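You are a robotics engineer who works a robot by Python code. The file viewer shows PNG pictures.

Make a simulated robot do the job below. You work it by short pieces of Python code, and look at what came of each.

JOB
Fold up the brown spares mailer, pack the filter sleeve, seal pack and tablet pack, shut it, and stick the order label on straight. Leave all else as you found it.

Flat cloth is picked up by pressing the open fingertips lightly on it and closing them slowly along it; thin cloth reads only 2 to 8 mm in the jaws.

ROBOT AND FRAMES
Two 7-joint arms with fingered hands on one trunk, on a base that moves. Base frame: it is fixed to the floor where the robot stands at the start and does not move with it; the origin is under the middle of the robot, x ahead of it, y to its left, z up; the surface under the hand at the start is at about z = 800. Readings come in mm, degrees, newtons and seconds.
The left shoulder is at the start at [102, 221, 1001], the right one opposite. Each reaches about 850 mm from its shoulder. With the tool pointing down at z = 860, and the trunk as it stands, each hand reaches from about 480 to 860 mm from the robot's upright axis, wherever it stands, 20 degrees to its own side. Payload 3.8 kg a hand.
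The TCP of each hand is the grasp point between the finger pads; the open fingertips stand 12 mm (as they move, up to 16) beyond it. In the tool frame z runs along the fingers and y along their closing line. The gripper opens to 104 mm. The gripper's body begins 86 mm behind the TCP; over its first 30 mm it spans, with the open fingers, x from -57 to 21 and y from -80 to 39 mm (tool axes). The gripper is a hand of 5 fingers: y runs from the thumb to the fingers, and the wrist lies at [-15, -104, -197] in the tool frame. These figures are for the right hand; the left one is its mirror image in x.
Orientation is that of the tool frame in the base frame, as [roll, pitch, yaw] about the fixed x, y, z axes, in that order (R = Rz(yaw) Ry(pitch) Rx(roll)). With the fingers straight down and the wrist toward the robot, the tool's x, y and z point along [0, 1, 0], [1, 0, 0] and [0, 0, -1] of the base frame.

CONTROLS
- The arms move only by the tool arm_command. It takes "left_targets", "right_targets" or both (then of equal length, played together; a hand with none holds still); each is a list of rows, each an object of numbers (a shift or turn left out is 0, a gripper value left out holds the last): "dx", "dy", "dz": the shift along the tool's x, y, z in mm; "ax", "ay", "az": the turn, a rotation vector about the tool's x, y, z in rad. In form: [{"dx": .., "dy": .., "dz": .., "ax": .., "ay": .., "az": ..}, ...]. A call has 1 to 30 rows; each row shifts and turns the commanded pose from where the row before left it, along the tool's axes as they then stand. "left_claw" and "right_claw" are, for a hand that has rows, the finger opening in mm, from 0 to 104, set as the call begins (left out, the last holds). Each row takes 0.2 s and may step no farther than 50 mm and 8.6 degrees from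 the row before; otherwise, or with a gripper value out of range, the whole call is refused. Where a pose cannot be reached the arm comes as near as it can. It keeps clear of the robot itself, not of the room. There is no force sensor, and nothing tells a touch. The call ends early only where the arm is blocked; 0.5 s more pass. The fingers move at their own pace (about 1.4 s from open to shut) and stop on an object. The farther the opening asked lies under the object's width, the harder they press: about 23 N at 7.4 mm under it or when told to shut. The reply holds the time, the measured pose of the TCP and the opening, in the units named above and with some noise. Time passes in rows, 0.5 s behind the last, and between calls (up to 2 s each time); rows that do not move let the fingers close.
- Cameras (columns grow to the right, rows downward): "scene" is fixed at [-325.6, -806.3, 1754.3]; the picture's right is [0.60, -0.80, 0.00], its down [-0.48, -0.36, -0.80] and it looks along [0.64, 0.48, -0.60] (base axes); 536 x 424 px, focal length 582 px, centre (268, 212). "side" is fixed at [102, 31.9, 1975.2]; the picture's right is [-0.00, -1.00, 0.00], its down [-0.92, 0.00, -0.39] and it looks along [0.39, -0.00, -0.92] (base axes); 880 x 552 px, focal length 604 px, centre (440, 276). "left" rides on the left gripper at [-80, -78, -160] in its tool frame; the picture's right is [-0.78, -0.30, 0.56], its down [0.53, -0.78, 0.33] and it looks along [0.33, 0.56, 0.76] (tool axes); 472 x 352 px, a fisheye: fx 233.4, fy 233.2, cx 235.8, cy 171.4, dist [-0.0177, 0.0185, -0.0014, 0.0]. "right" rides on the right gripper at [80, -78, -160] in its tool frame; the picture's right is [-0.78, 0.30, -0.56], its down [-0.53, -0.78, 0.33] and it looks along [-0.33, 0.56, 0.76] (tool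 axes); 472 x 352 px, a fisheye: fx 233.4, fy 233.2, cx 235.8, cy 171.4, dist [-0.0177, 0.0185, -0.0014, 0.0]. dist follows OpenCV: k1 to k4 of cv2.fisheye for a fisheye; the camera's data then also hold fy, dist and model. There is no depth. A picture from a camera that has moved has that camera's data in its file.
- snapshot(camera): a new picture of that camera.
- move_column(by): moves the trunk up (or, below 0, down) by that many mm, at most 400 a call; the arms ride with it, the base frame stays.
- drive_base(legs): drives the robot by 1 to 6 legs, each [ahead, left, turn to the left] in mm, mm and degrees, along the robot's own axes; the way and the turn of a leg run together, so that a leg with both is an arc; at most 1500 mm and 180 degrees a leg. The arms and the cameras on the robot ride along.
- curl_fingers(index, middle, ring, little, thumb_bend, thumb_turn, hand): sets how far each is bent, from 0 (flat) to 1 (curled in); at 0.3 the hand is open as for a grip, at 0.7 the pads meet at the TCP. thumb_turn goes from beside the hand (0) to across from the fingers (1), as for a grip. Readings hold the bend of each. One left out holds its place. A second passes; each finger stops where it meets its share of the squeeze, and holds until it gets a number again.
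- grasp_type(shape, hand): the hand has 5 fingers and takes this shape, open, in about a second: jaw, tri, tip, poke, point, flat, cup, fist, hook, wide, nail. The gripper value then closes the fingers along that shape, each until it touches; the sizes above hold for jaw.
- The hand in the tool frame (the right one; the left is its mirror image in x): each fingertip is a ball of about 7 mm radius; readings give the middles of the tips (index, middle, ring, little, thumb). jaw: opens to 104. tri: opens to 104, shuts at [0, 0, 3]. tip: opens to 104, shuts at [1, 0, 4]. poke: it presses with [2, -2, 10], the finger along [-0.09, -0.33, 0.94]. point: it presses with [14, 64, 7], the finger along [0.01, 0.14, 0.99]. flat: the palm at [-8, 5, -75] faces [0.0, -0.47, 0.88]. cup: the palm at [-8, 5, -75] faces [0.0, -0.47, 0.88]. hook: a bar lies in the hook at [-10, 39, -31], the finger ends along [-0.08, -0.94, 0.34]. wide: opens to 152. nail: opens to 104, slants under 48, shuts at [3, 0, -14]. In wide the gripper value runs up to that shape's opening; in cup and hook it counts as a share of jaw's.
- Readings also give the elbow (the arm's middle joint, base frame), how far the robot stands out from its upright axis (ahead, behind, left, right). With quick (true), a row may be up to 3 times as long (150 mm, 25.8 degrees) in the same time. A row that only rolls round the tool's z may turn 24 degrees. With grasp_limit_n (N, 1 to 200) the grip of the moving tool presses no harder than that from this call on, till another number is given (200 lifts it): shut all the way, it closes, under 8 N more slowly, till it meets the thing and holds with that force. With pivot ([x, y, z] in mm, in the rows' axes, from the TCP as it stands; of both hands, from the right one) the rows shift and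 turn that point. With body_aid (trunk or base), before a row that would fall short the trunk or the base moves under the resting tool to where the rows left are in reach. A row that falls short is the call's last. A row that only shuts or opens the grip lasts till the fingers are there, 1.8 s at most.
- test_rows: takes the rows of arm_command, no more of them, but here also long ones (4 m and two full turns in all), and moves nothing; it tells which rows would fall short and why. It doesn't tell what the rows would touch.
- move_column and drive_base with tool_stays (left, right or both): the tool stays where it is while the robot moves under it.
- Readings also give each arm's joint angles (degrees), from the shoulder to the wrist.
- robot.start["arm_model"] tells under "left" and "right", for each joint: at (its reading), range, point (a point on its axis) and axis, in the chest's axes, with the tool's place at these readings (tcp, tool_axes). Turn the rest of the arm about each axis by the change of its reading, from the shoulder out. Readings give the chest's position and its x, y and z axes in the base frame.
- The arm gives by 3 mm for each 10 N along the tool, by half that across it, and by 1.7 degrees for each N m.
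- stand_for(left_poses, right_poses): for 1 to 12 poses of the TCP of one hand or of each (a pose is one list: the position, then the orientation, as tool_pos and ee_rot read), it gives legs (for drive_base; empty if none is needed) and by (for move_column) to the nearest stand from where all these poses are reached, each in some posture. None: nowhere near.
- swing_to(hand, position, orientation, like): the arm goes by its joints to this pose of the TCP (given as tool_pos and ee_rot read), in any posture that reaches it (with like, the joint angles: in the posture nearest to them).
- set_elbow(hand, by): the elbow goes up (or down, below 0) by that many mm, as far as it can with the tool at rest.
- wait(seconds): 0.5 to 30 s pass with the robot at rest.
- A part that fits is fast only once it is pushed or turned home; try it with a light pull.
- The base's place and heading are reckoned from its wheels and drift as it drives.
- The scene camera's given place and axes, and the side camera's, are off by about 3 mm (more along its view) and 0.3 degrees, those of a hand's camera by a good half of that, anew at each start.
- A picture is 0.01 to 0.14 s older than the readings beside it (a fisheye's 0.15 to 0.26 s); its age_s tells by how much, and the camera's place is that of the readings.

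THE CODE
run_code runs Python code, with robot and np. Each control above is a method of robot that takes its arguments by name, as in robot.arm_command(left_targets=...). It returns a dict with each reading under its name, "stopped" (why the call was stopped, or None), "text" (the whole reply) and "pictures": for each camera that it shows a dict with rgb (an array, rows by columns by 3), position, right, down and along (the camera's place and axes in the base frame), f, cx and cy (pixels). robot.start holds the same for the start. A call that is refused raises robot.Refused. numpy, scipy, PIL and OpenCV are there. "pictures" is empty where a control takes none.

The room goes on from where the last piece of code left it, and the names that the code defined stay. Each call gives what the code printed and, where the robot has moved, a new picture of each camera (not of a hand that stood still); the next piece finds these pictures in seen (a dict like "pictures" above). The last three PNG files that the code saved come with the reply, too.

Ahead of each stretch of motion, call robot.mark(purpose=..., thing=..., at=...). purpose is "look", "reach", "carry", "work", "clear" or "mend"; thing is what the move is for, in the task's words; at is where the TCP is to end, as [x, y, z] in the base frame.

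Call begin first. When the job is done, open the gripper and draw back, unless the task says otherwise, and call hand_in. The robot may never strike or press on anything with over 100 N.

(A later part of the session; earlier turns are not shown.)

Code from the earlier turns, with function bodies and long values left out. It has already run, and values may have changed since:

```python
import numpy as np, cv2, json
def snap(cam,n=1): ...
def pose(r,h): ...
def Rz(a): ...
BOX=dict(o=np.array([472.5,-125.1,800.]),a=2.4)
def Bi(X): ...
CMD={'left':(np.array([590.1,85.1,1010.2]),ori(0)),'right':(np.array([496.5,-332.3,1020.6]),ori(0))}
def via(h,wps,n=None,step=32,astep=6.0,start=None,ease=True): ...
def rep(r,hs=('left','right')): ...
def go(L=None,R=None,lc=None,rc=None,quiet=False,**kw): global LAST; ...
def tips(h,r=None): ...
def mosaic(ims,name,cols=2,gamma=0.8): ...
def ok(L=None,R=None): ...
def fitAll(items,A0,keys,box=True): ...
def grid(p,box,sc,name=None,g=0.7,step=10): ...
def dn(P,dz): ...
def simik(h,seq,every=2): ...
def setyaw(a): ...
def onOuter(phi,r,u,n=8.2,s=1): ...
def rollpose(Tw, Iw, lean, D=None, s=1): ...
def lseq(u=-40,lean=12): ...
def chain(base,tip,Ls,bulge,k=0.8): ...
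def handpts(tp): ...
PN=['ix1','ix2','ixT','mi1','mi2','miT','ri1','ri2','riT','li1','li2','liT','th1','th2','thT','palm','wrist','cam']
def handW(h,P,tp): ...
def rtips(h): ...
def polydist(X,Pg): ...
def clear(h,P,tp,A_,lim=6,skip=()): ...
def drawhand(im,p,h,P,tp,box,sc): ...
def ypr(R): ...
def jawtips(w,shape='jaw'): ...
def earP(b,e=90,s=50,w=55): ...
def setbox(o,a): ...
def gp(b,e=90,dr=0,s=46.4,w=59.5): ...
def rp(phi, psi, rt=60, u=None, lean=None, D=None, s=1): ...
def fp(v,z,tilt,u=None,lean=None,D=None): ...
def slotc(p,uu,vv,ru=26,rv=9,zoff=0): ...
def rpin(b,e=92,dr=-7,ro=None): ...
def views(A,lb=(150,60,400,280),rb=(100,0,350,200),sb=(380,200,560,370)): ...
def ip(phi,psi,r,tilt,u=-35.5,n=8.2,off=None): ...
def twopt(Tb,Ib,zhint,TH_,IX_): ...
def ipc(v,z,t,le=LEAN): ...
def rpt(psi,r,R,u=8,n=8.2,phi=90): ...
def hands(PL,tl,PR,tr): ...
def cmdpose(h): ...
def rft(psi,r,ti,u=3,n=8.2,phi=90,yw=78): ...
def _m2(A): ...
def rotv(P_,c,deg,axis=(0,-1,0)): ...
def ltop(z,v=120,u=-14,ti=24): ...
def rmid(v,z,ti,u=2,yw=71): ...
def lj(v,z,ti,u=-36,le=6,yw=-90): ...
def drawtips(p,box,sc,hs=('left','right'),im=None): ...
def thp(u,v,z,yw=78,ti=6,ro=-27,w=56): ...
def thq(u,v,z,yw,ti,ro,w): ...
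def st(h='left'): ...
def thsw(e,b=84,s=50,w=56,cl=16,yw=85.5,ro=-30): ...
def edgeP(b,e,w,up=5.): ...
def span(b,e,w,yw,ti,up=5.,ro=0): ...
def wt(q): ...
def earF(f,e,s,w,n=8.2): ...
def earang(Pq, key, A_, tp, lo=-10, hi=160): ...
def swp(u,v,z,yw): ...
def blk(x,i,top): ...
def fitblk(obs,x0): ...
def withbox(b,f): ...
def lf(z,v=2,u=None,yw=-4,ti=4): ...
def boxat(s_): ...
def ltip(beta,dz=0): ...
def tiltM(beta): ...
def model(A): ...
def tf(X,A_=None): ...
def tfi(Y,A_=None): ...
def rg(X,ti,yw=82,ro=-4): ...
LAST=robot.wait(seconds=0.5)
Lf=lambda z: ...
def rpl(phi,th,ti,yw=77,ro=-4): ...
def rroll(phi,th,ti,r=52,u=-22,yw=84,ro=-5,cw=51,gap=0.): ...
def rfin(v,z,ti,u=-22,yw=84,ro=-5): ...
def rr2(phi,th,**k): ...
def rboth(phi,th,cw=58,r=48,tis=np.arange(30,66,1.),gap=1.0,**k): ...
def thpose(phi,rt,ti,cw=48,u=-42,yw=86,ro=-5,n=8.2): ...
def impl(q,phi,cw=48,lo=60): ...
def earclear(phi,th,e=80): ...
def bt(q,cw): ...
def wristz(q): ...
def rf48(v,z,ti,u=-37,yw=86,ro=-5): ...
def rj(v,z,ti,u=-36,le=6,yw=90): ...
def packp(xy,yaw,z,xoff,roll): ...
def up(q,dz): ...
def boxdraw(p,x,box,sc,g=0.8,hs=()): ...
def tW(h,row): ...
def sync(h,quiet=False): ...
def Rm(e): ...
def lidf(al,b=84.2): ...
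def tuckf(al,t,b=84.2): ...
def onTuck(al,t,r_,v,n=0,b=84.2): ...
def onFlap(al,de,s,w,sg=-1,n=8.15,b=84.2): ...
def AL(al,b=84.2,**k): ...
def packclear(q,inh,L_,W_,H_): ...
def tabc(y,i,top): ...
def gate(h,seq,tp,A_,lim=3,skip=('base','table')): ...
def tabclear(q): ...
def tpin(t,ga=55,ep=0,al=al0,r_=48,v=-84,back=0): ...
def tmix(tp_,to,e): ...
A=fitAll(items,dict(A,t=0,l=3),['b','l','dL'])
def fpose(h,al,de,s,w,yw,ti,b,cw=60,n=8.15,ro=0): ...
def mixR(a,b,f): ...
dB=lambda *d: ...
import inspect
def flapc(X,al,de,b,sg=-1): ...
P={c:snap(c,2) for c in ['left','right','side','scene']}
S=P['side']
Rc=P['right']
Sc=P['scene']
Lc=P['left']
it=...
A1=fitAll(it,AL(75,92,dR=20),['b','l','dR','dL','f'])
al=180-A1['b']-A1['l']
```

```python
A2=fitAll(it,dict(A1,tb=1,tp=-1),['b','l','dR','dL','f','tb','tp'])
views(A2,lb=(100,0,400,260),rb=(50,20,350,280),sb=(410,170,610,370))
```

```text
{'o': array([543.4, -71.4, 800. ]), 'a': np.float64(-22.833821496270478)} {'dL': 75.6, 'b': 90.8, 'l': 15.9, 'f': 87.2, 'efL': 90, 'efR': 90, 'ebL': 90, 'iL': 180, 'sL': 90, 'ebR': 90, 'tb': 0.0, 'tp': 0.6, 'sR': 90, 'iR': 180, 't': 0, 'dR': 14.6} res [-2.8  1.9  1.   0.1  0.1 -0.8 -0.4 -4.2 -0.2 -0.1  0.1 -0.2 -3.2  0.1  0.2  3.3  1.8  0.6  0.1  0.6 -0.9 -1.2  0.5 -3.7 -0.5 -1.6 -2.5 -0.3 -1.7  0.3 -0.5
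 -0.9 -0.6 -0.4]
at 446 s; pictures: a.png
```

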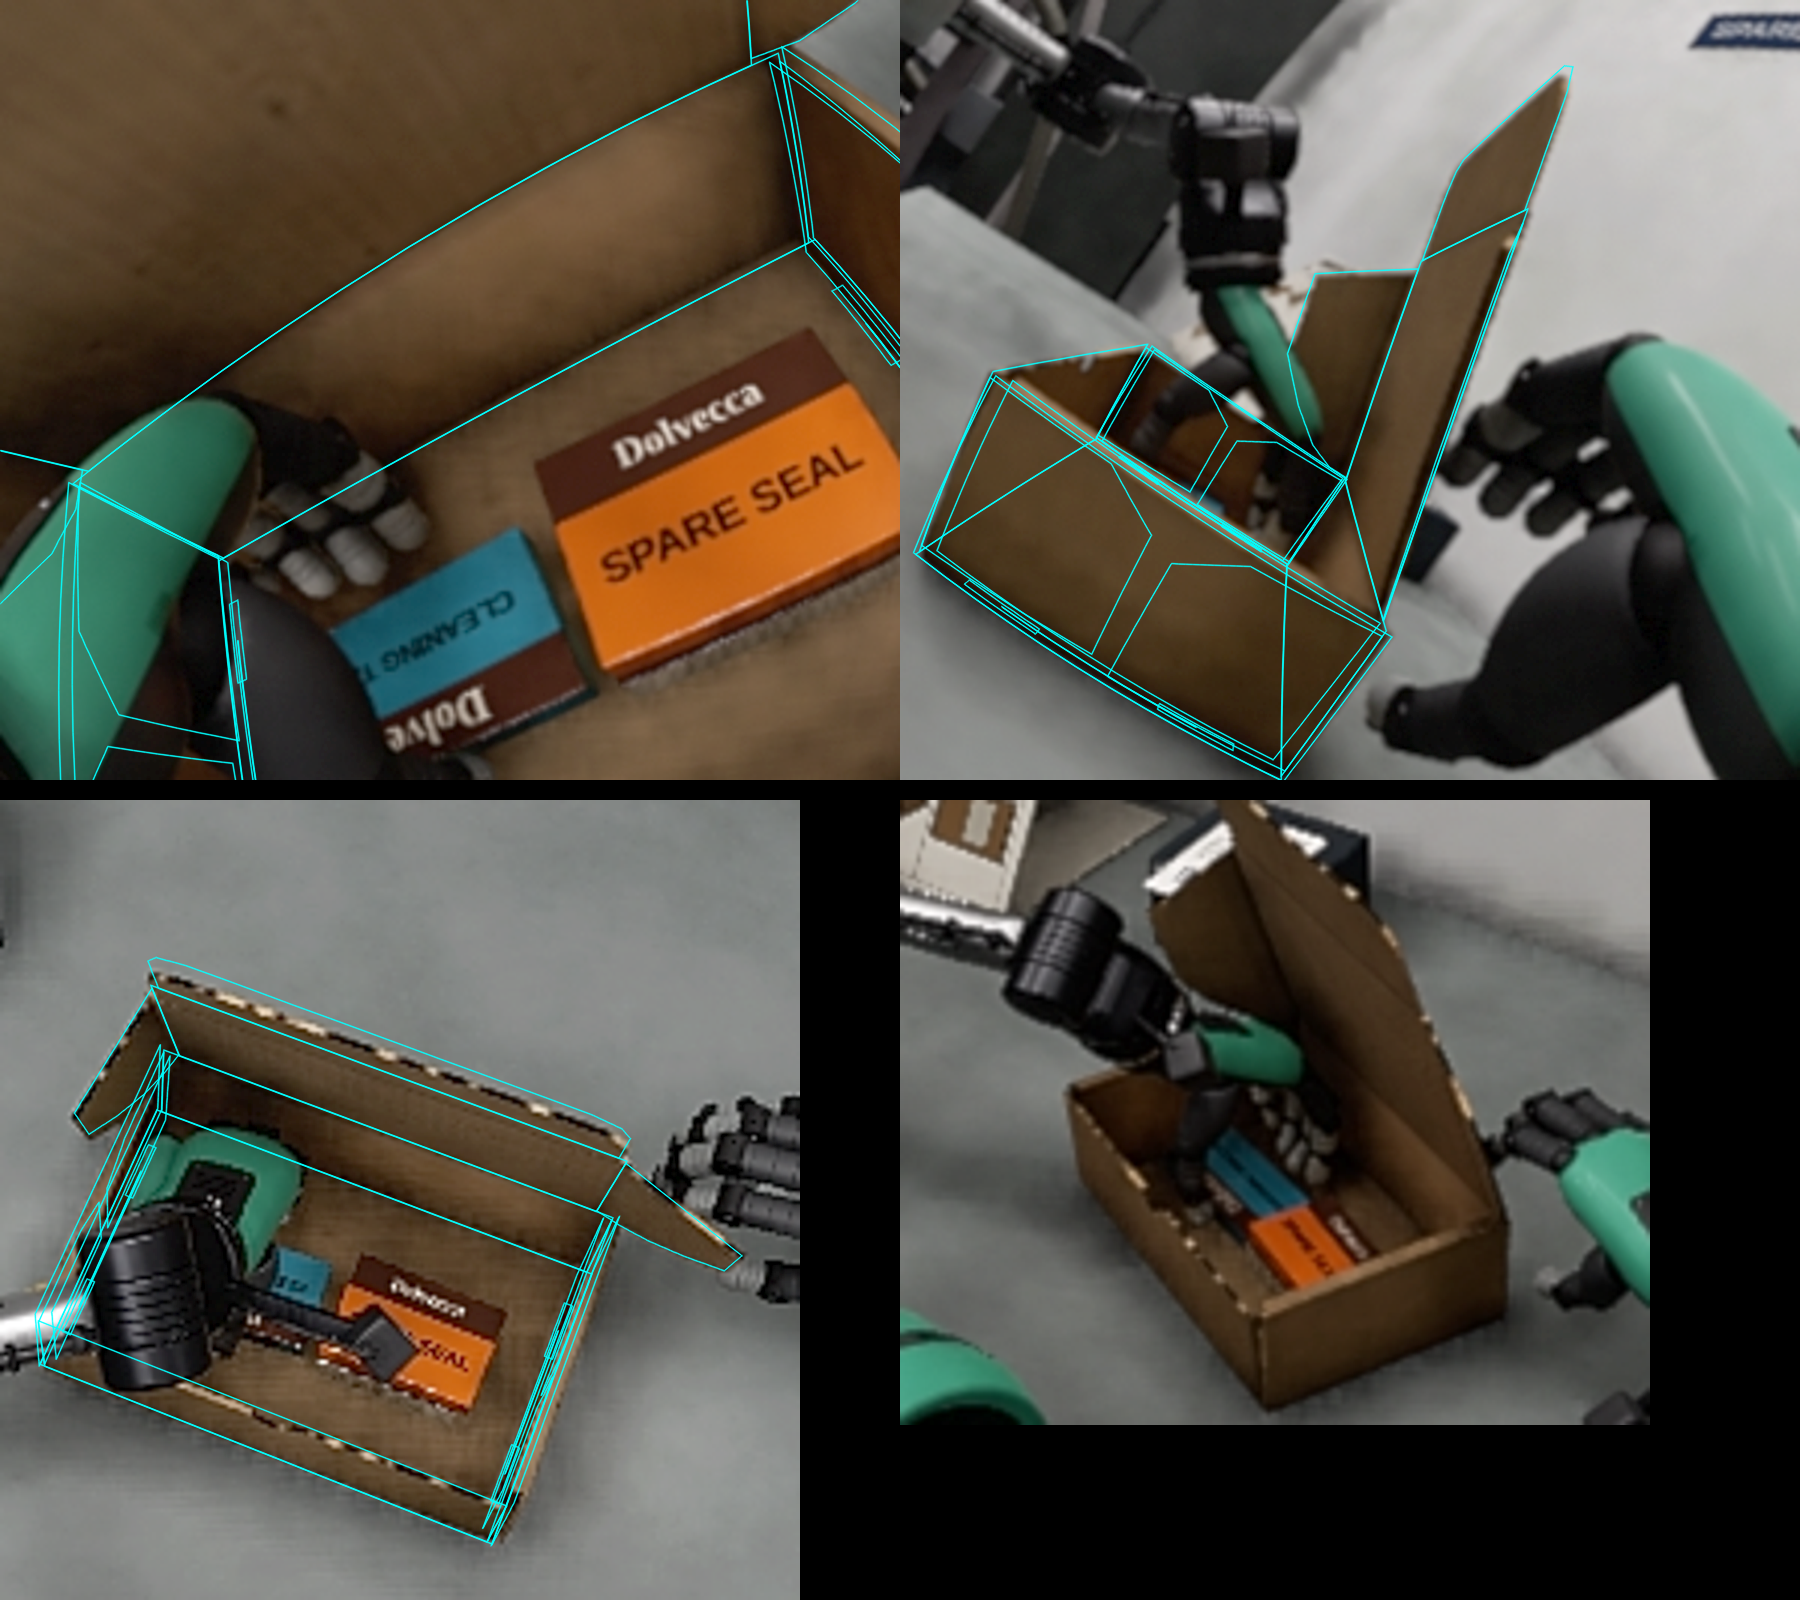

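```python
BOX['o']=np.array([545.7,-73.,800]);BOX['a']=-22.8
def fp(al,b,de,s,w,yw,n=9): return fpose('right',al,de,s,w,yw,52,b,n=n)
back=[fp(83,89,7,66,29,93),fp(89,87,3,68,46,93),fp(87,88,7,70,59.5,93,10)]
sw3=[fp(81.5,90.5,18,70,60,93,10),fp(79.5,91,32,70,59,93,10),fp(80.5,91,48,70,58,92,9.5),fp(83,91,65,70,57,89),fp(86,90,82,70,56,85,8.5),fp(87,89,100,70,55,80,8.2)]
for q in back+sw3: print(Bi(q[0]).round(1),wristz(q))
R1=via('right',back,step=16,astep=4,ease=False);R2=via('right',sw3[:3],step=8,astep=4,start=R1[-1],ease=False)
Rall=R1+via('right',sw3,step=8,astep=4,start=R1[-1]);print(len(R1),len(R2),ok(None,Rall));simik('right',Rall,3)
print(hands(pose(LAST,'left'),rtips('left'),sw3[-1],rtips('right')))
```

```text
[  84.9 -166.7  112.6] [ 111. -385.  152.]
[  95.6 -183.2  114.5] [ 122. -401.  154.]
[  87.9 -197.1  116.5] [ 114. -415.  156.]
[  66.4 -197.   114.3] [  93. -415.  154.]
[  49.9 -192.2  111.1] [  76. -410.  150.]
[  36.8 -182.8  109.4] [  59. -401.  149.]
[  27.2 -169.5  110.1] [  38. -389.  149.]
[  23.7 -153.8  112.5] [  20. -374.  152.]
[  22.6 -136.4  113.4] [  -1. -355.  153.]
4 7 True
0 [ 40.  67. -13.  93. -28.  63. 103.] 0.0 [ 171. -487.  900.]
3 [ 38.  69. -10.  90. -25.  67. 101.] 0.0 [ 164. -492.  909.]
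6 [ 31.  72.  -6.  94. -23.  65. 100.] 0.0 [ 149. -497.  916.]
9 [ 20.  73.   3.  99. -21.  63.  98.] 0.0 [ 132. -501.  920.]
12 [  9.  72.  13. 107. -23.  56. 100.] 0.0 [ 114. -500.  913.]
15 [  3.  70.  19. 115. -27.  47. 104.] 0.0 [ 102. -499.  908.]
18 [ -0.  70.  20. 120. -30.  38. 106.] 0.0 [  97. -499.  909.]
19 [ -1.  70.  20. 121. -30.  36. 107.] 0.0 [  96. -500.  910.]
96.0
at 446 s; pictures: scene, side
```

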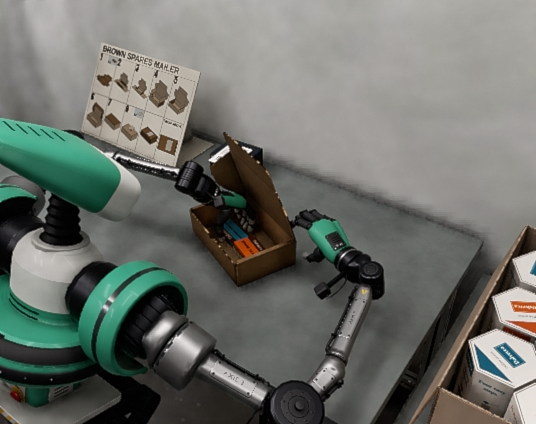

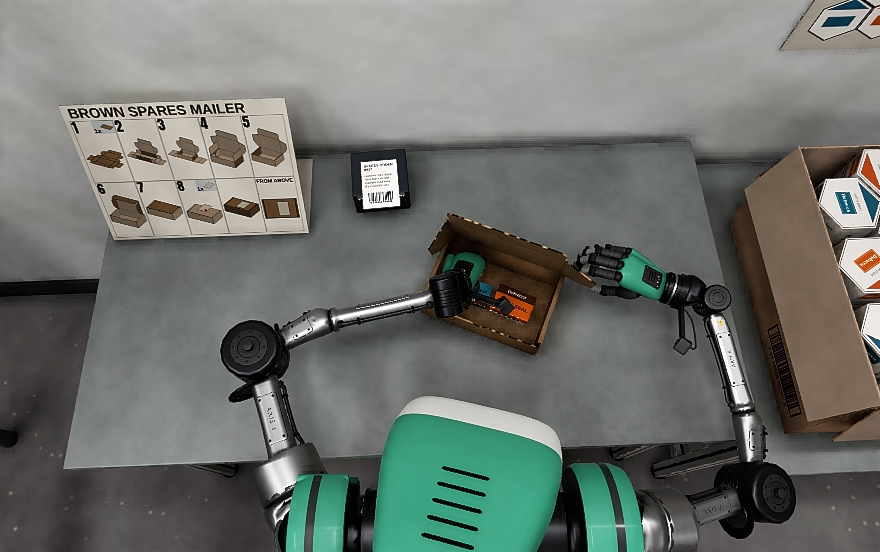

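```python
robot.mark(purpose='mend',thing='right dust flap of the brown spares mailer',at=[float(x) for x in back[-1][0]])
R1=via('right',[back[0],back[1],fp(89,87,3,70,56,93,10)],step=16,astep=4)
r=go(None,R1)
P={c:snap(c,2) for c in ['left','right','side','scene']}
views(AL(89,87,dR=3),lb=(100,0,400,260),rb=(50,20,350,280),sb=(410,160,610,360))
```

```text
t 447.6 stopped: None
  right box [  96.5 -193.1  116.4] err [ 0.5 -0.  -0.1] rot err [-0.  -0.1 -0. ] w 60.5 q [ 43  67 -13  88 -27  68 102] elb [ 174 -486  905]
at 448 s; pictures: scene, right, side, a.png
```

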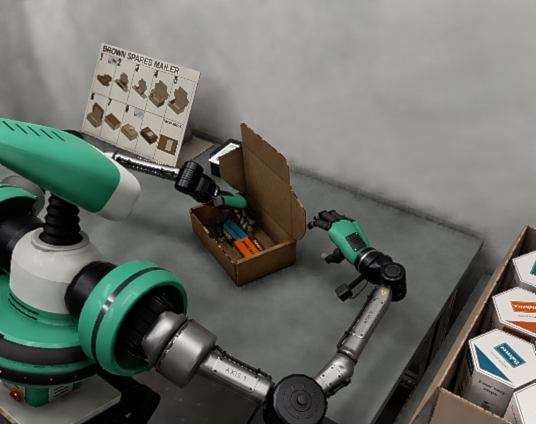

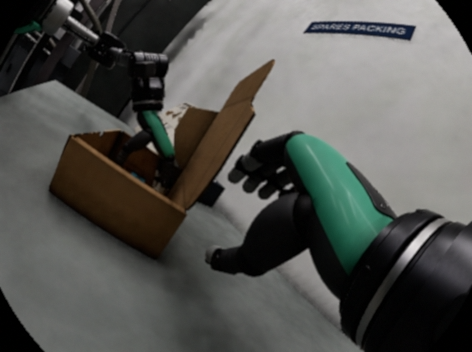

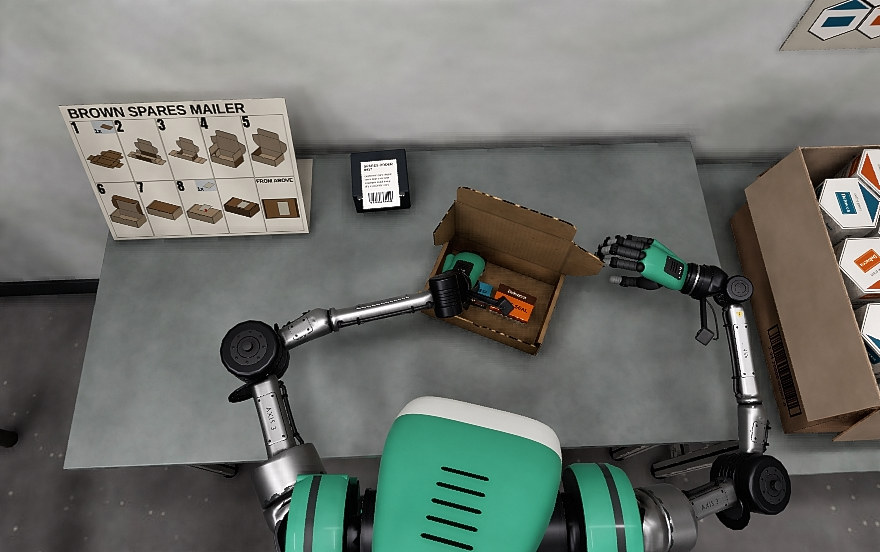

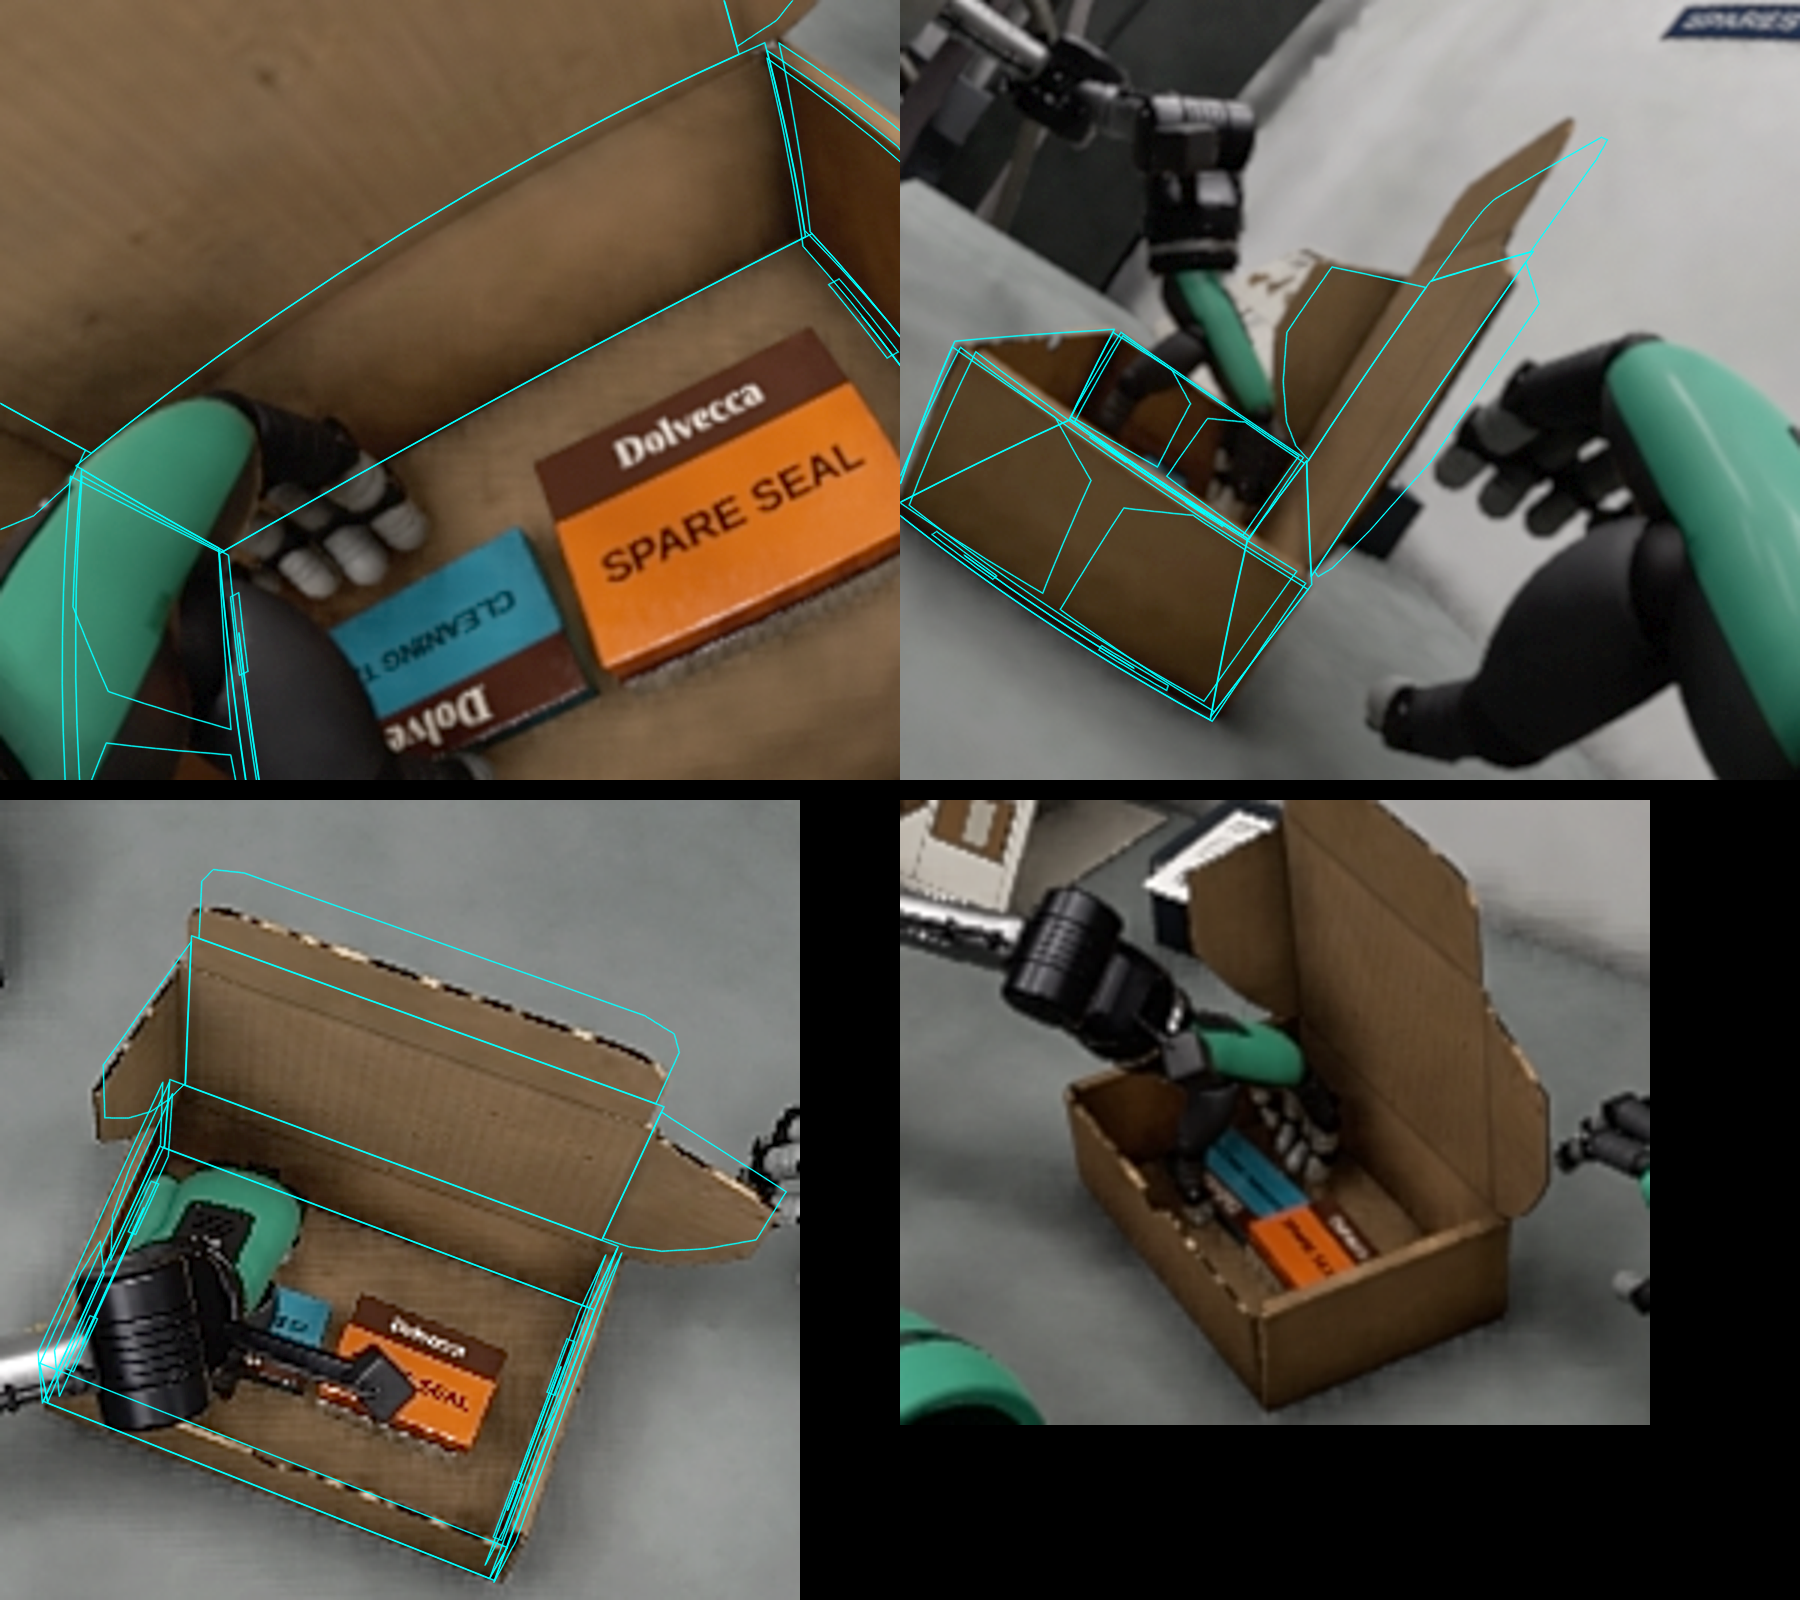

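```python
S=P['side'];Rc=P['right'];Sc=P['scene'];Lc=P['left']
it=[((S,455.5,200.75),'l',2),((S,573.75,240.5),'l',1),((S,604.75,264.25),'dR',5),((S,597,274.25),'dR',4),((S,433.25,233),'dL',5),((S,434.5,245.25),'dL',4),((Rc,220.3,112),'l',2),((Rc,252,102),'l',1),((Rc,255.3,114.3),'dR',5),((Rc,187.7,108.3),'dL',5),((S,535.5,346.3),'f',1),((Lc,346,21),'l',0)]
A1=fitAll(it,AL(85,88,dR=5),['b','l','dR','dL','f'])
al=180-A1['b']-A1['l'];print(al)
for t_ in tips('right'): print(flapc(t_,al,A1['dR'],A1['b']))
views(A1,lb=(100,0,400,260),rb=(50,20,350,280),sb=(410,170,610,370))
```

```text
{'o': array([529. , -66.9, 800. ]), 'a': np.float64(-21.883623650839354)} {'dL': 74.2, 'b': 74.8, 'l': 19.5, 'f': 99.0, 'efL': 90, 'efR': 90, 'ebL': 90, 'iL': 180, 'sL': 90, 'ebR': 90, 'tb': 0, 'tp': 0, 'sR': 90, 'iR': 180, 't': 0, 'dR': 6.5} res [-0.8 -0.4 -0.2  1.1 -0.9 -0.9 -0.  -0.6  0.3 -0.   0.2 -0.9  0.5 -1.   1.2 -1.5 -4.1  2.4  0.  -0.1  2.3  0.3  0.4  0. ]
85.7
[71.9 55.6 16.3]
[70.6 52.5 34.9]
[72.8 53.  51.1]
[79.5 58.8 68.1]
[ 11.9 100.9  26.2]
at 448 s; pictures: a.png
```

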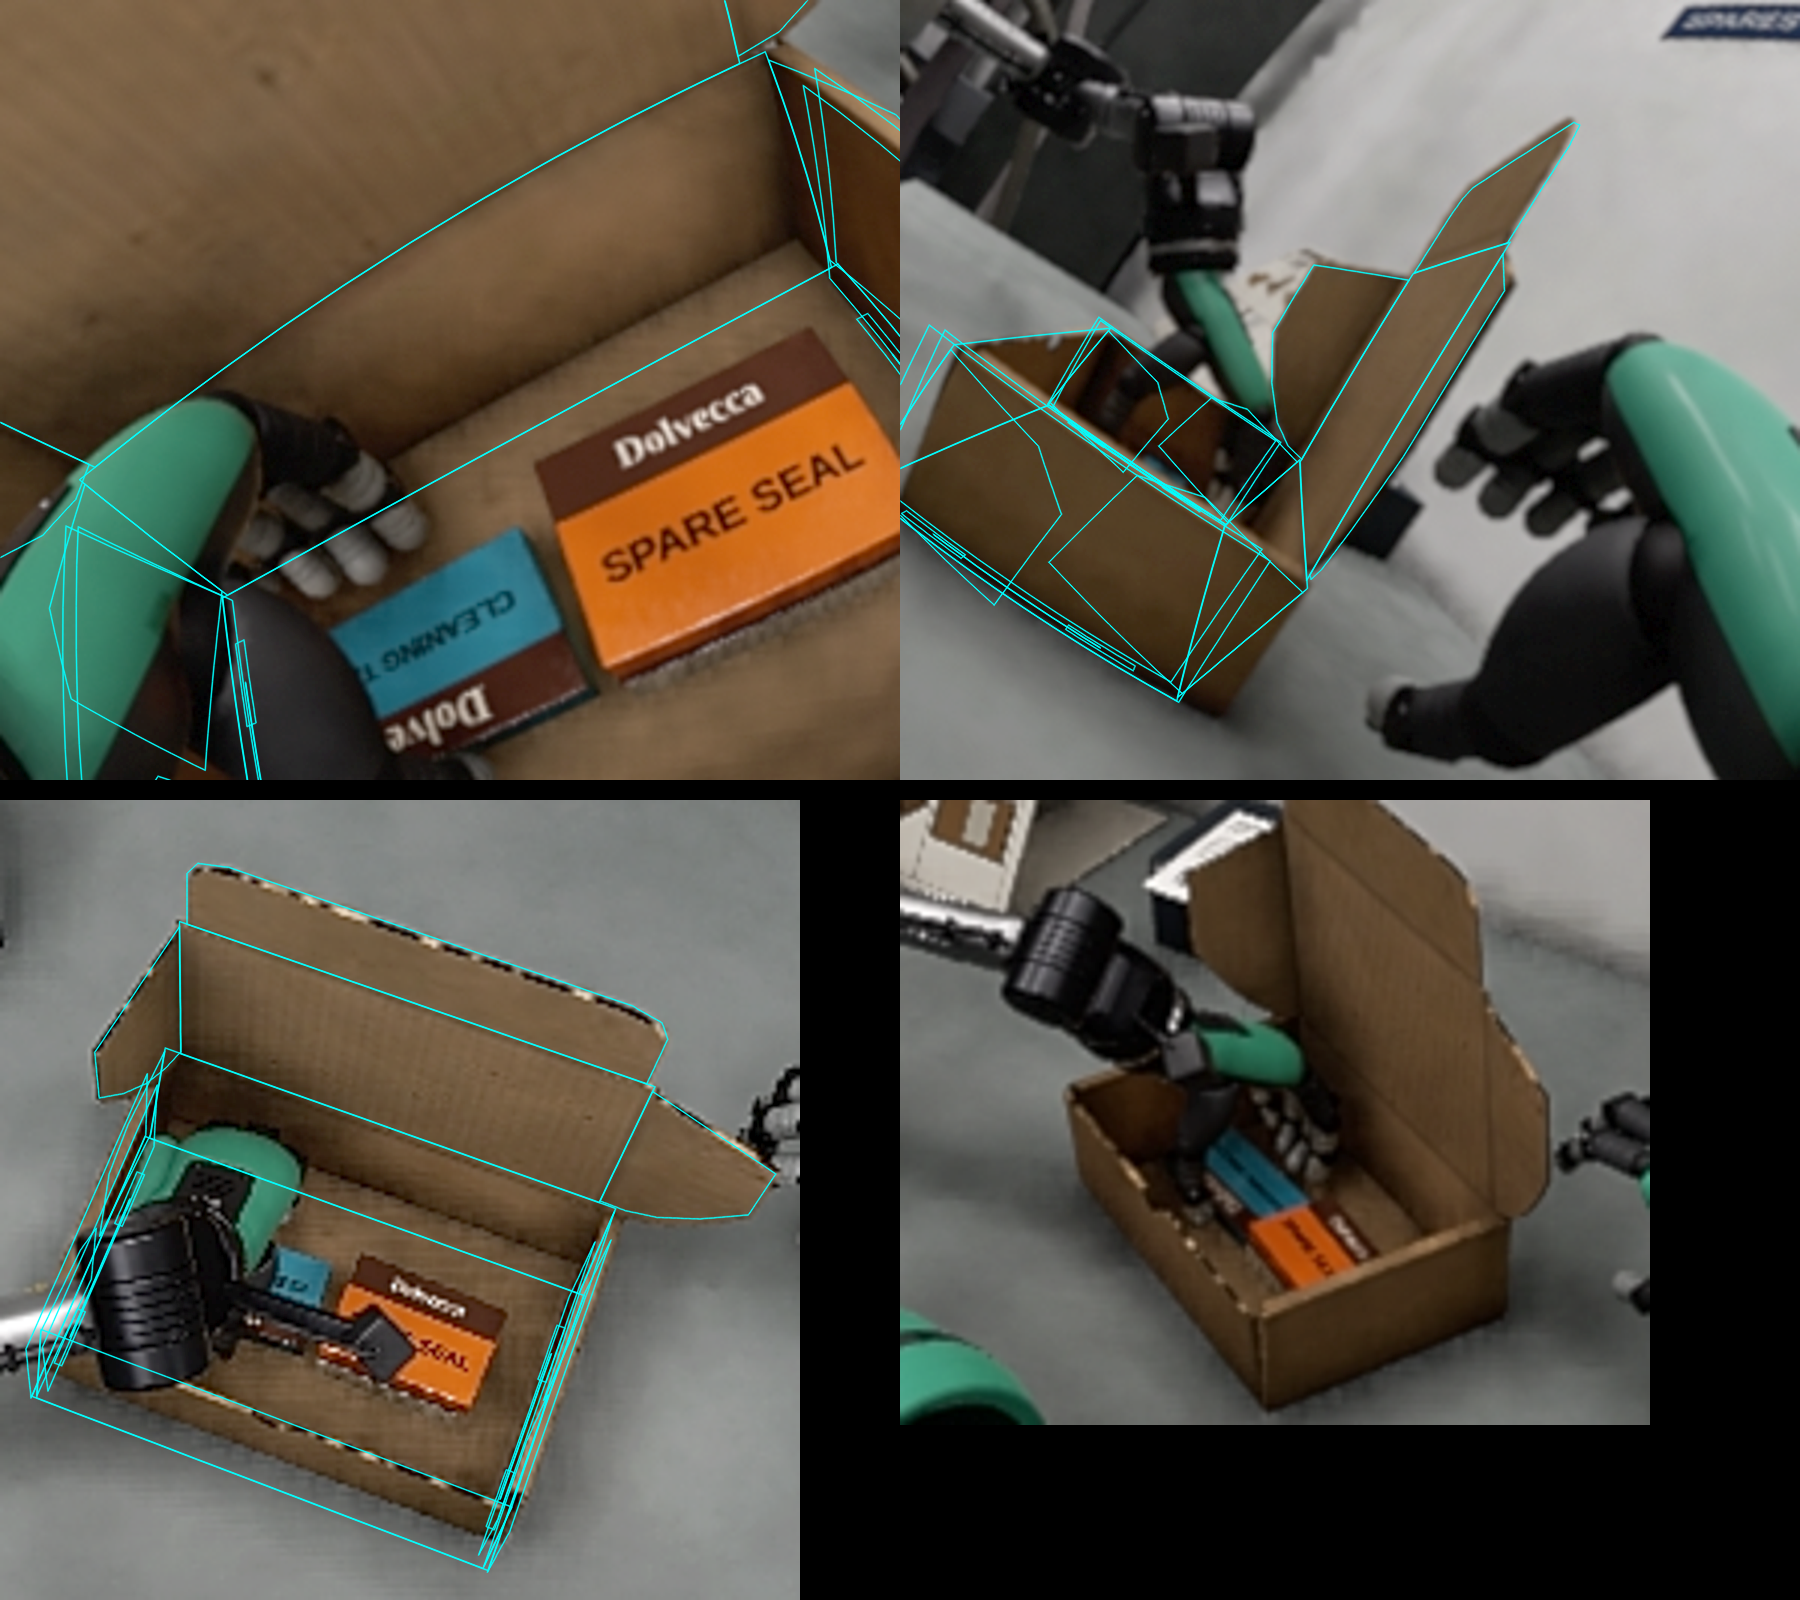

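```python
BOX['o']=np.array([546,-73.5,800]);BOX['a']=-22.4
A1=fitAll(it[:10],AL(85,88,dR=5,f=85.6),['b','l','dR','dL'],box=False);al=180-A1['b']-A1['l'];print(al,flapc(tips('right')[0],al,A1['dR'],A1['b']))
sw3=[fp(85,89,8,70,59.5,93,10),fp(80.5,90.5,19,70,60,93,10),fp(78.5,91,33,70,59,93,10),fp(79.5,91,48,70,58,92,9.5),fp(82,91,65,70,57,89),fp(85,90,82,70,56,85,8.5),fp(86,89,100,70,55,80,8.2)]
robot.mark(purpose='work',thing='right dust flap of the brown spares mailer',at=[float(x) for x in sw3[-1][0]])
R2=via('right',sw3[:4],step=8,astep=4);Ll=via('left',[up(CMD['left'],-3.5)],n=2)
if ok(Ll,R2): r=go(Ll,R2)
st('right')
P={c:snap(c,2) for c in ['left','right','side','scene']}
views(AL(79.5,91,dR=48),lb=(100,0,400,260),rb=(50,20,350,280),sb=(410,170,610,370))
```

```text
{'o': array([546. , -73.5, 800. ]), 'a': -22.4} {'dL': 75.0, 'b': 93.6, 'l': -0.8, 'f': 85.6, 'efL': 90, 'efR': 90, 'ebL': 90, 'iL': 180, 'sL': 90, 'ebR': 90, 'tb': 0, 'tp': 0, 'sR': 90, 'iR': 180, 't': 0, 'dR': 2.4} res [-0.7 -0.8 -0.1  1.8 -0.  -1.7  0.6 -0.7  0.3 -0.2 -0.1 -0.3  1.1 -2.2  0.8 -4.7 -1.3  0.   0.6 -2.2]
87.2 [69.4 55.9 17.4]
t 450.1 stopped: None
  left box [ 3.8 40.7 14.9] err [ 0.3 -1.2 15.9] rot err [-0.1 -0.3  0.1] w 62.6 q [111  28 -91 106  60 -69  67] elb [ 372  336 1010]
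  right box [  36.6 -183.6  107.8] err [ 0.5 -1.1 -0.8] rot err [ 0.2 -0.2  0.1] w 59.4 q [ 11  75   9 104 -18  59  96] elb [ 122 -503  925]
right idx [  30.4 -159.   134.5] mid [  47.1 -157.5  135. ] ring [  63.  -159.9  138.4] th [  37.4 -204.3   75.1] bend [0.48, 0.47, 0.47, 0.47, 0.47, 1.0]
at 450 s; pictures: scene, right, side, a.png
```

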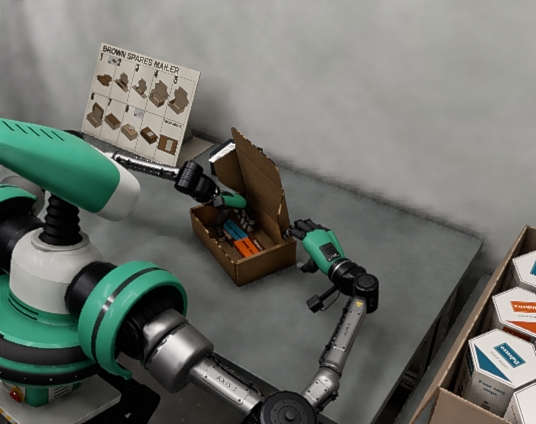

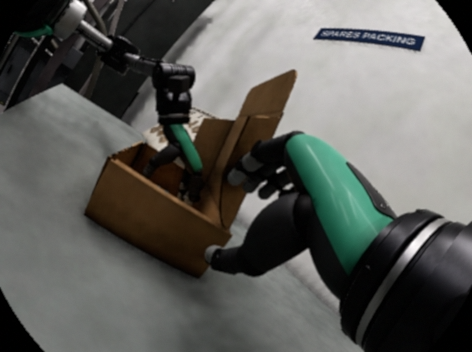

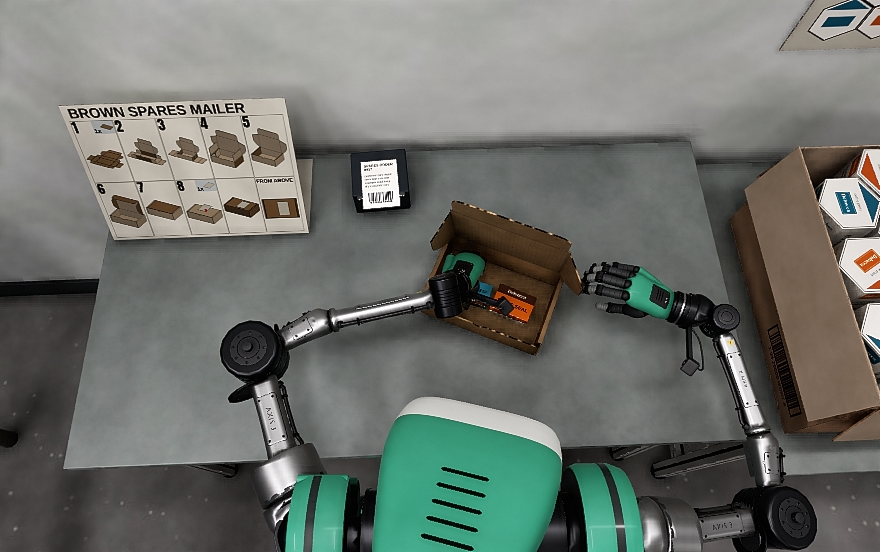

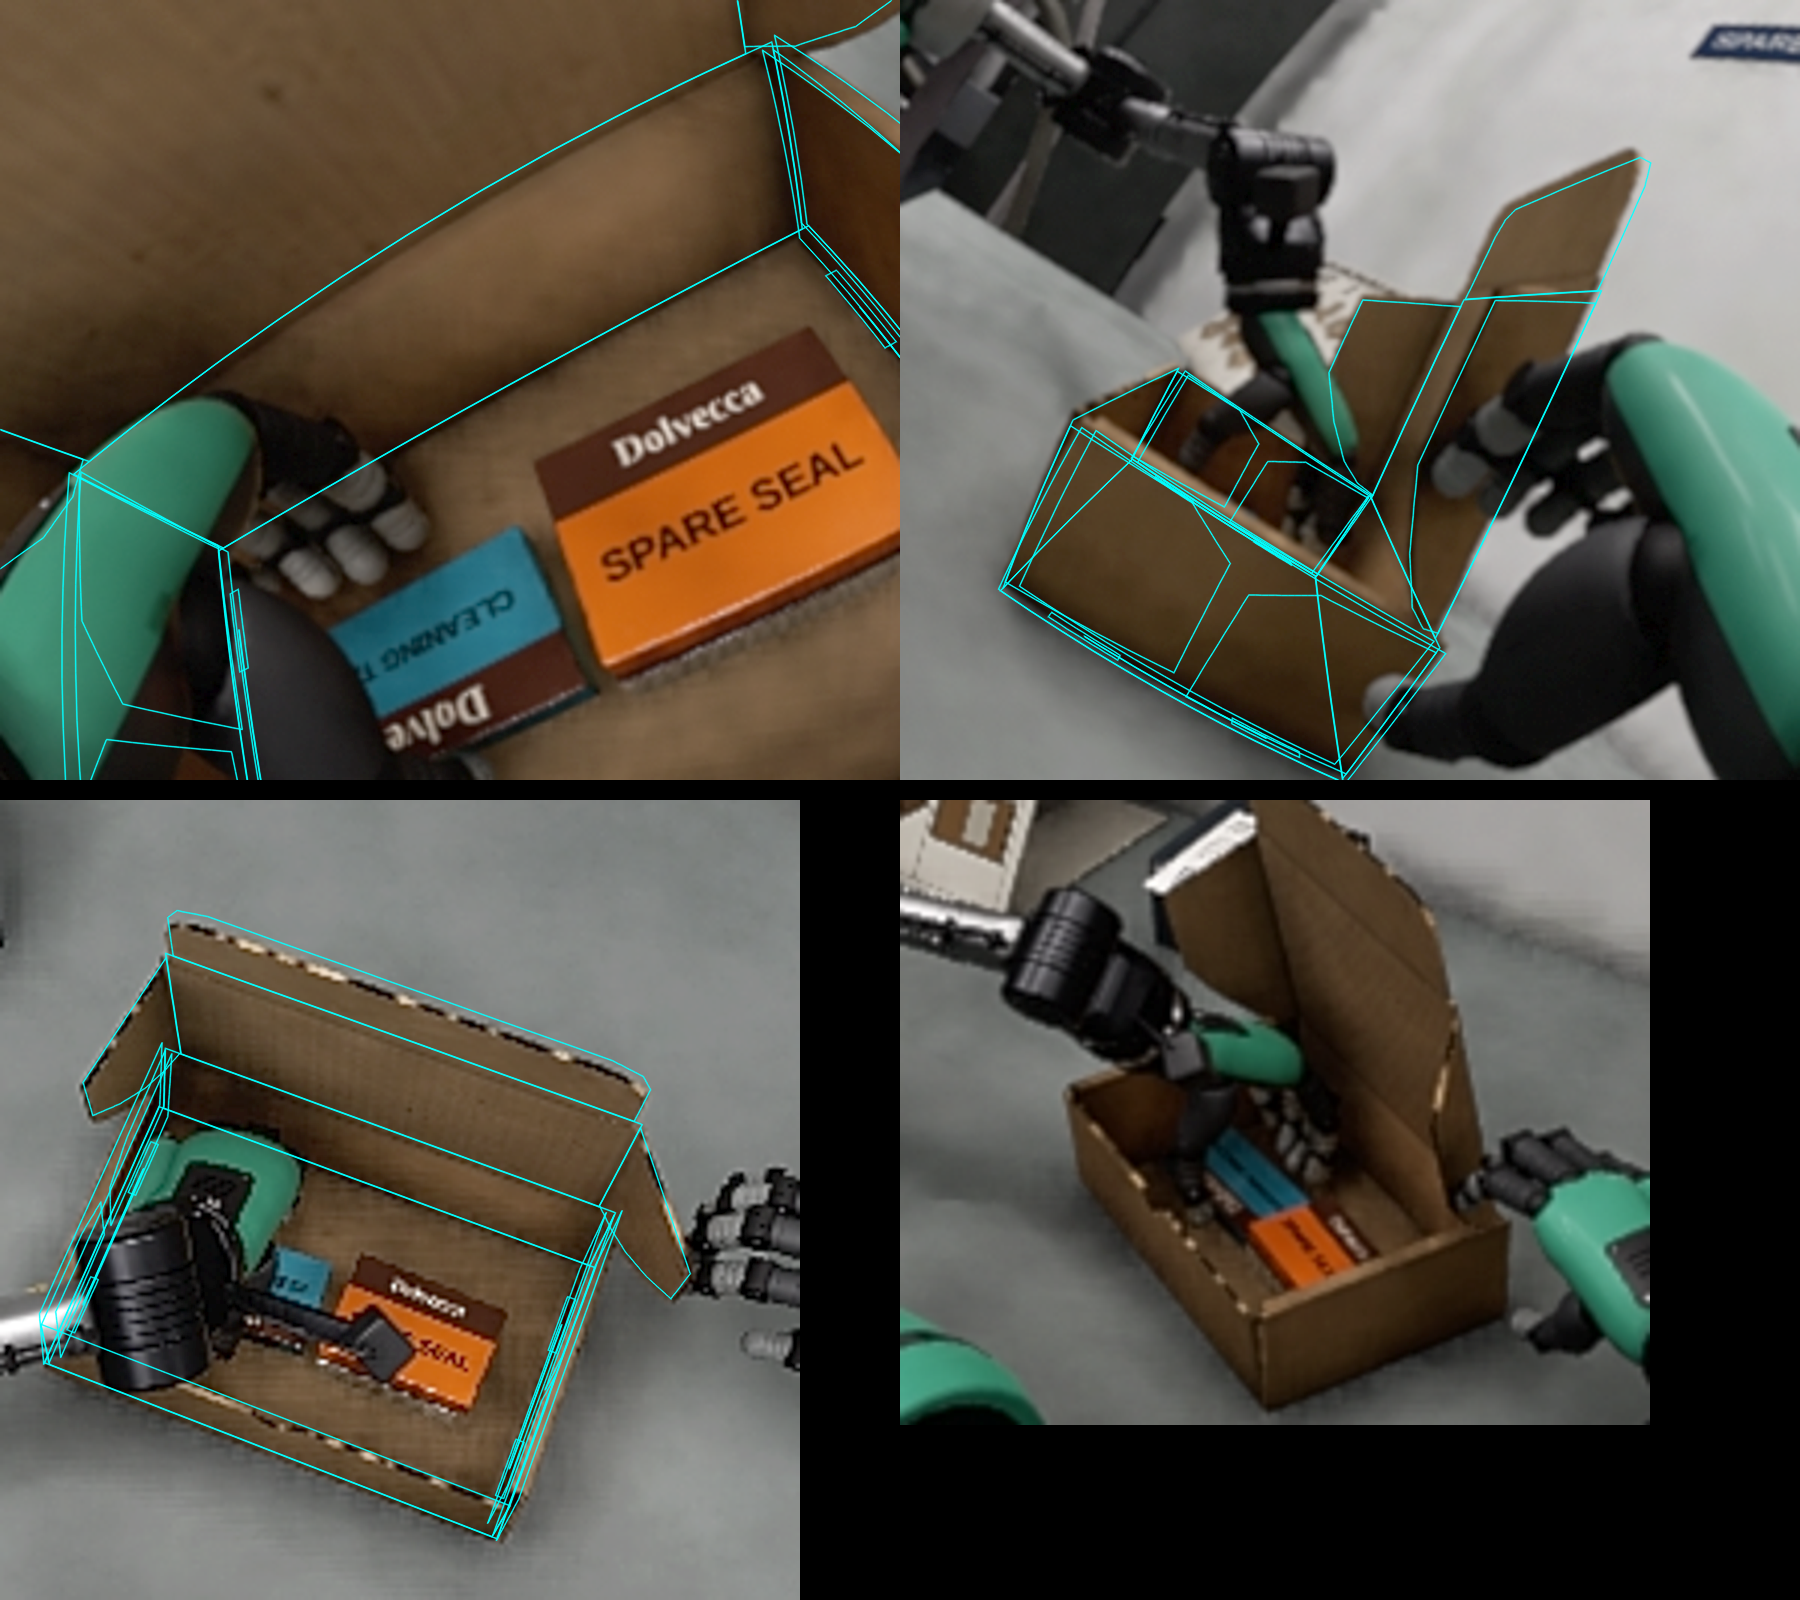

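```python
sw4=[fp(81,91,65,70,57,89),fp(84,91,82,70,56,85,8.5),fp(85,90,95,70,55,80,8),fp(85,90,106,70,55,74,7)]
R2=via('right',sw4,step=9,astep=4);print(len(R2))
for q,de in zip(sw4,(65,82,95,105)): print(de,clear('right',q,rtips('right'),AL(85,91,dR=de),12)[:5],hands(pose(LAST,'left'),rtips('left'),q,rtips('right')))
simik('right',R2,3)
if ok(None,R2):
    r=go(None,R2);st('right')
    P={c:snap(c,2) for c in ['left','right','side','scene']}
    views(AL(85,90,dR=104),lb=(100,0,472,260),rb=(100,20,400,300),sb=(410,170,610,370))
```

```text
8
65 [(-0.4, 'dR', 'ixT'), (6.2, 'dR', 'miT'), (9.9, 'dR', 'ix2')] 122.0
82 [(0.9, 'dR', 'ixT'), (3.8, 'dR', 'miT'), (10.2, 'dR', 'riT'), (11.6, 'dR', 'ix2')] 107.0
95 [(0.3, 'dR', 'ixT'), (0.9, 'dR', 'miT'), (5.2, 'dR', 'riT'), (10.0, 'dR', 'mi2'), (11.0, 'dR', 'ix2')] 98.0
105 [(-2.5, 'dR', 'miT'), (-1.9, 'dR', 'ixT'), (0.6, 'dR', 'riT'), (6.4, 'dR', 'mi2'), (8.6, 'dR', 'ix2')] 90.0
0 [  9.  74.  11. 106. -19.  57.  97.] 0.0 [ 115. -504.  925.]
3 [  1.  72.  19. 114. -24.  47. 101.] 0.0 [ 101. -502.  916.]
6 [ -8.  71.  25. 124. -31.  30. 107.] 0.0 [  86. -501.  915.]
7 [-10.  71.  27. 126. -33.  26. 109.] 0.0 [  83. -501.  917.]
t 452.2 stopped: None
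  right box [  15.2 -129.9  110.8] err [-1.9  0.2 -0.6] rot err [ 0.3 -0.1 -0. ] w 59.2 q [-11  71  27 127 -32  26 108] elb [  82 -501  913]
right idx [  16.1 -103.5  138. ] mid [  33.4 -108.4  138. ] ring [  47.8 -115.6  141.3] th [   9.5 -149.8   78.1] bend [0.47, 0.47, 0.47, 0.47, 0.47, 1.0]
at 452 s; pictures: scene, right, side
```

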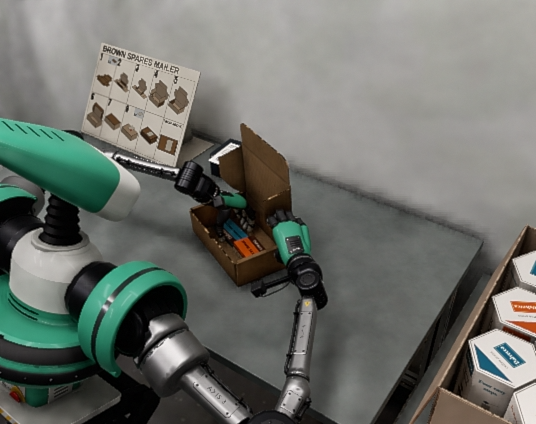

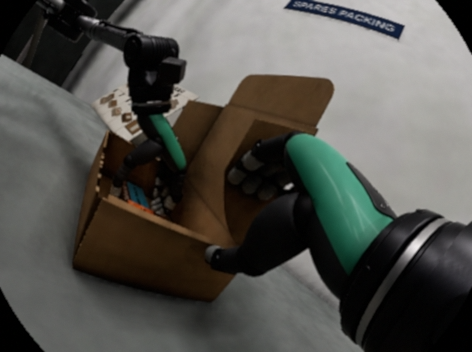

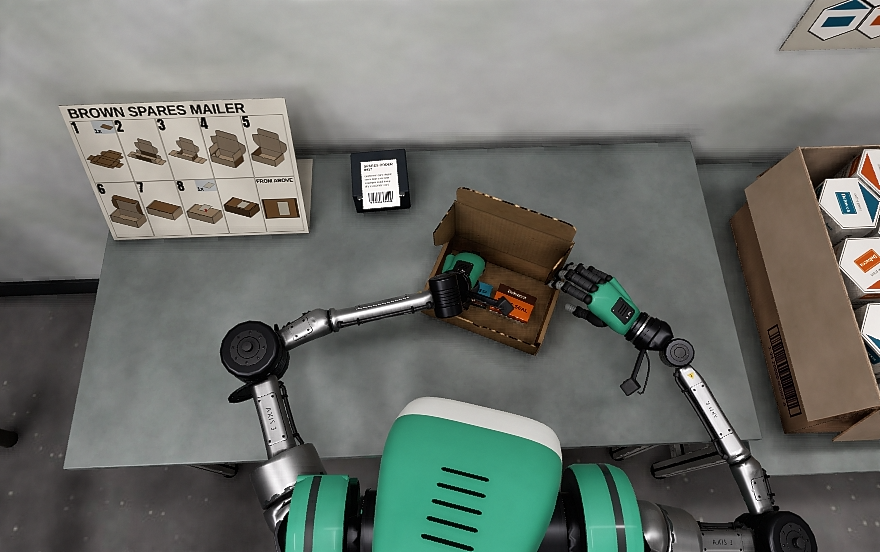

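```python
views(AL(85,90,dR=104),lb=(172,0,472,260),rb=(60,40,360,310),sb=(410,170,610,370))
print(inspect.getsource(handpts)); print(PN)
print(robot.start['arm_model']['right'])
```

```text
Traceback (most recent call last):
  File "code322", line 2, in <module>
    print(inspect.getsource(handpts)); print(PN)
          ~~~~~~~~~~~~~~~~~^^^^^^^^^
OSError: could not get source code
at 452 s; pictures: a.png
```

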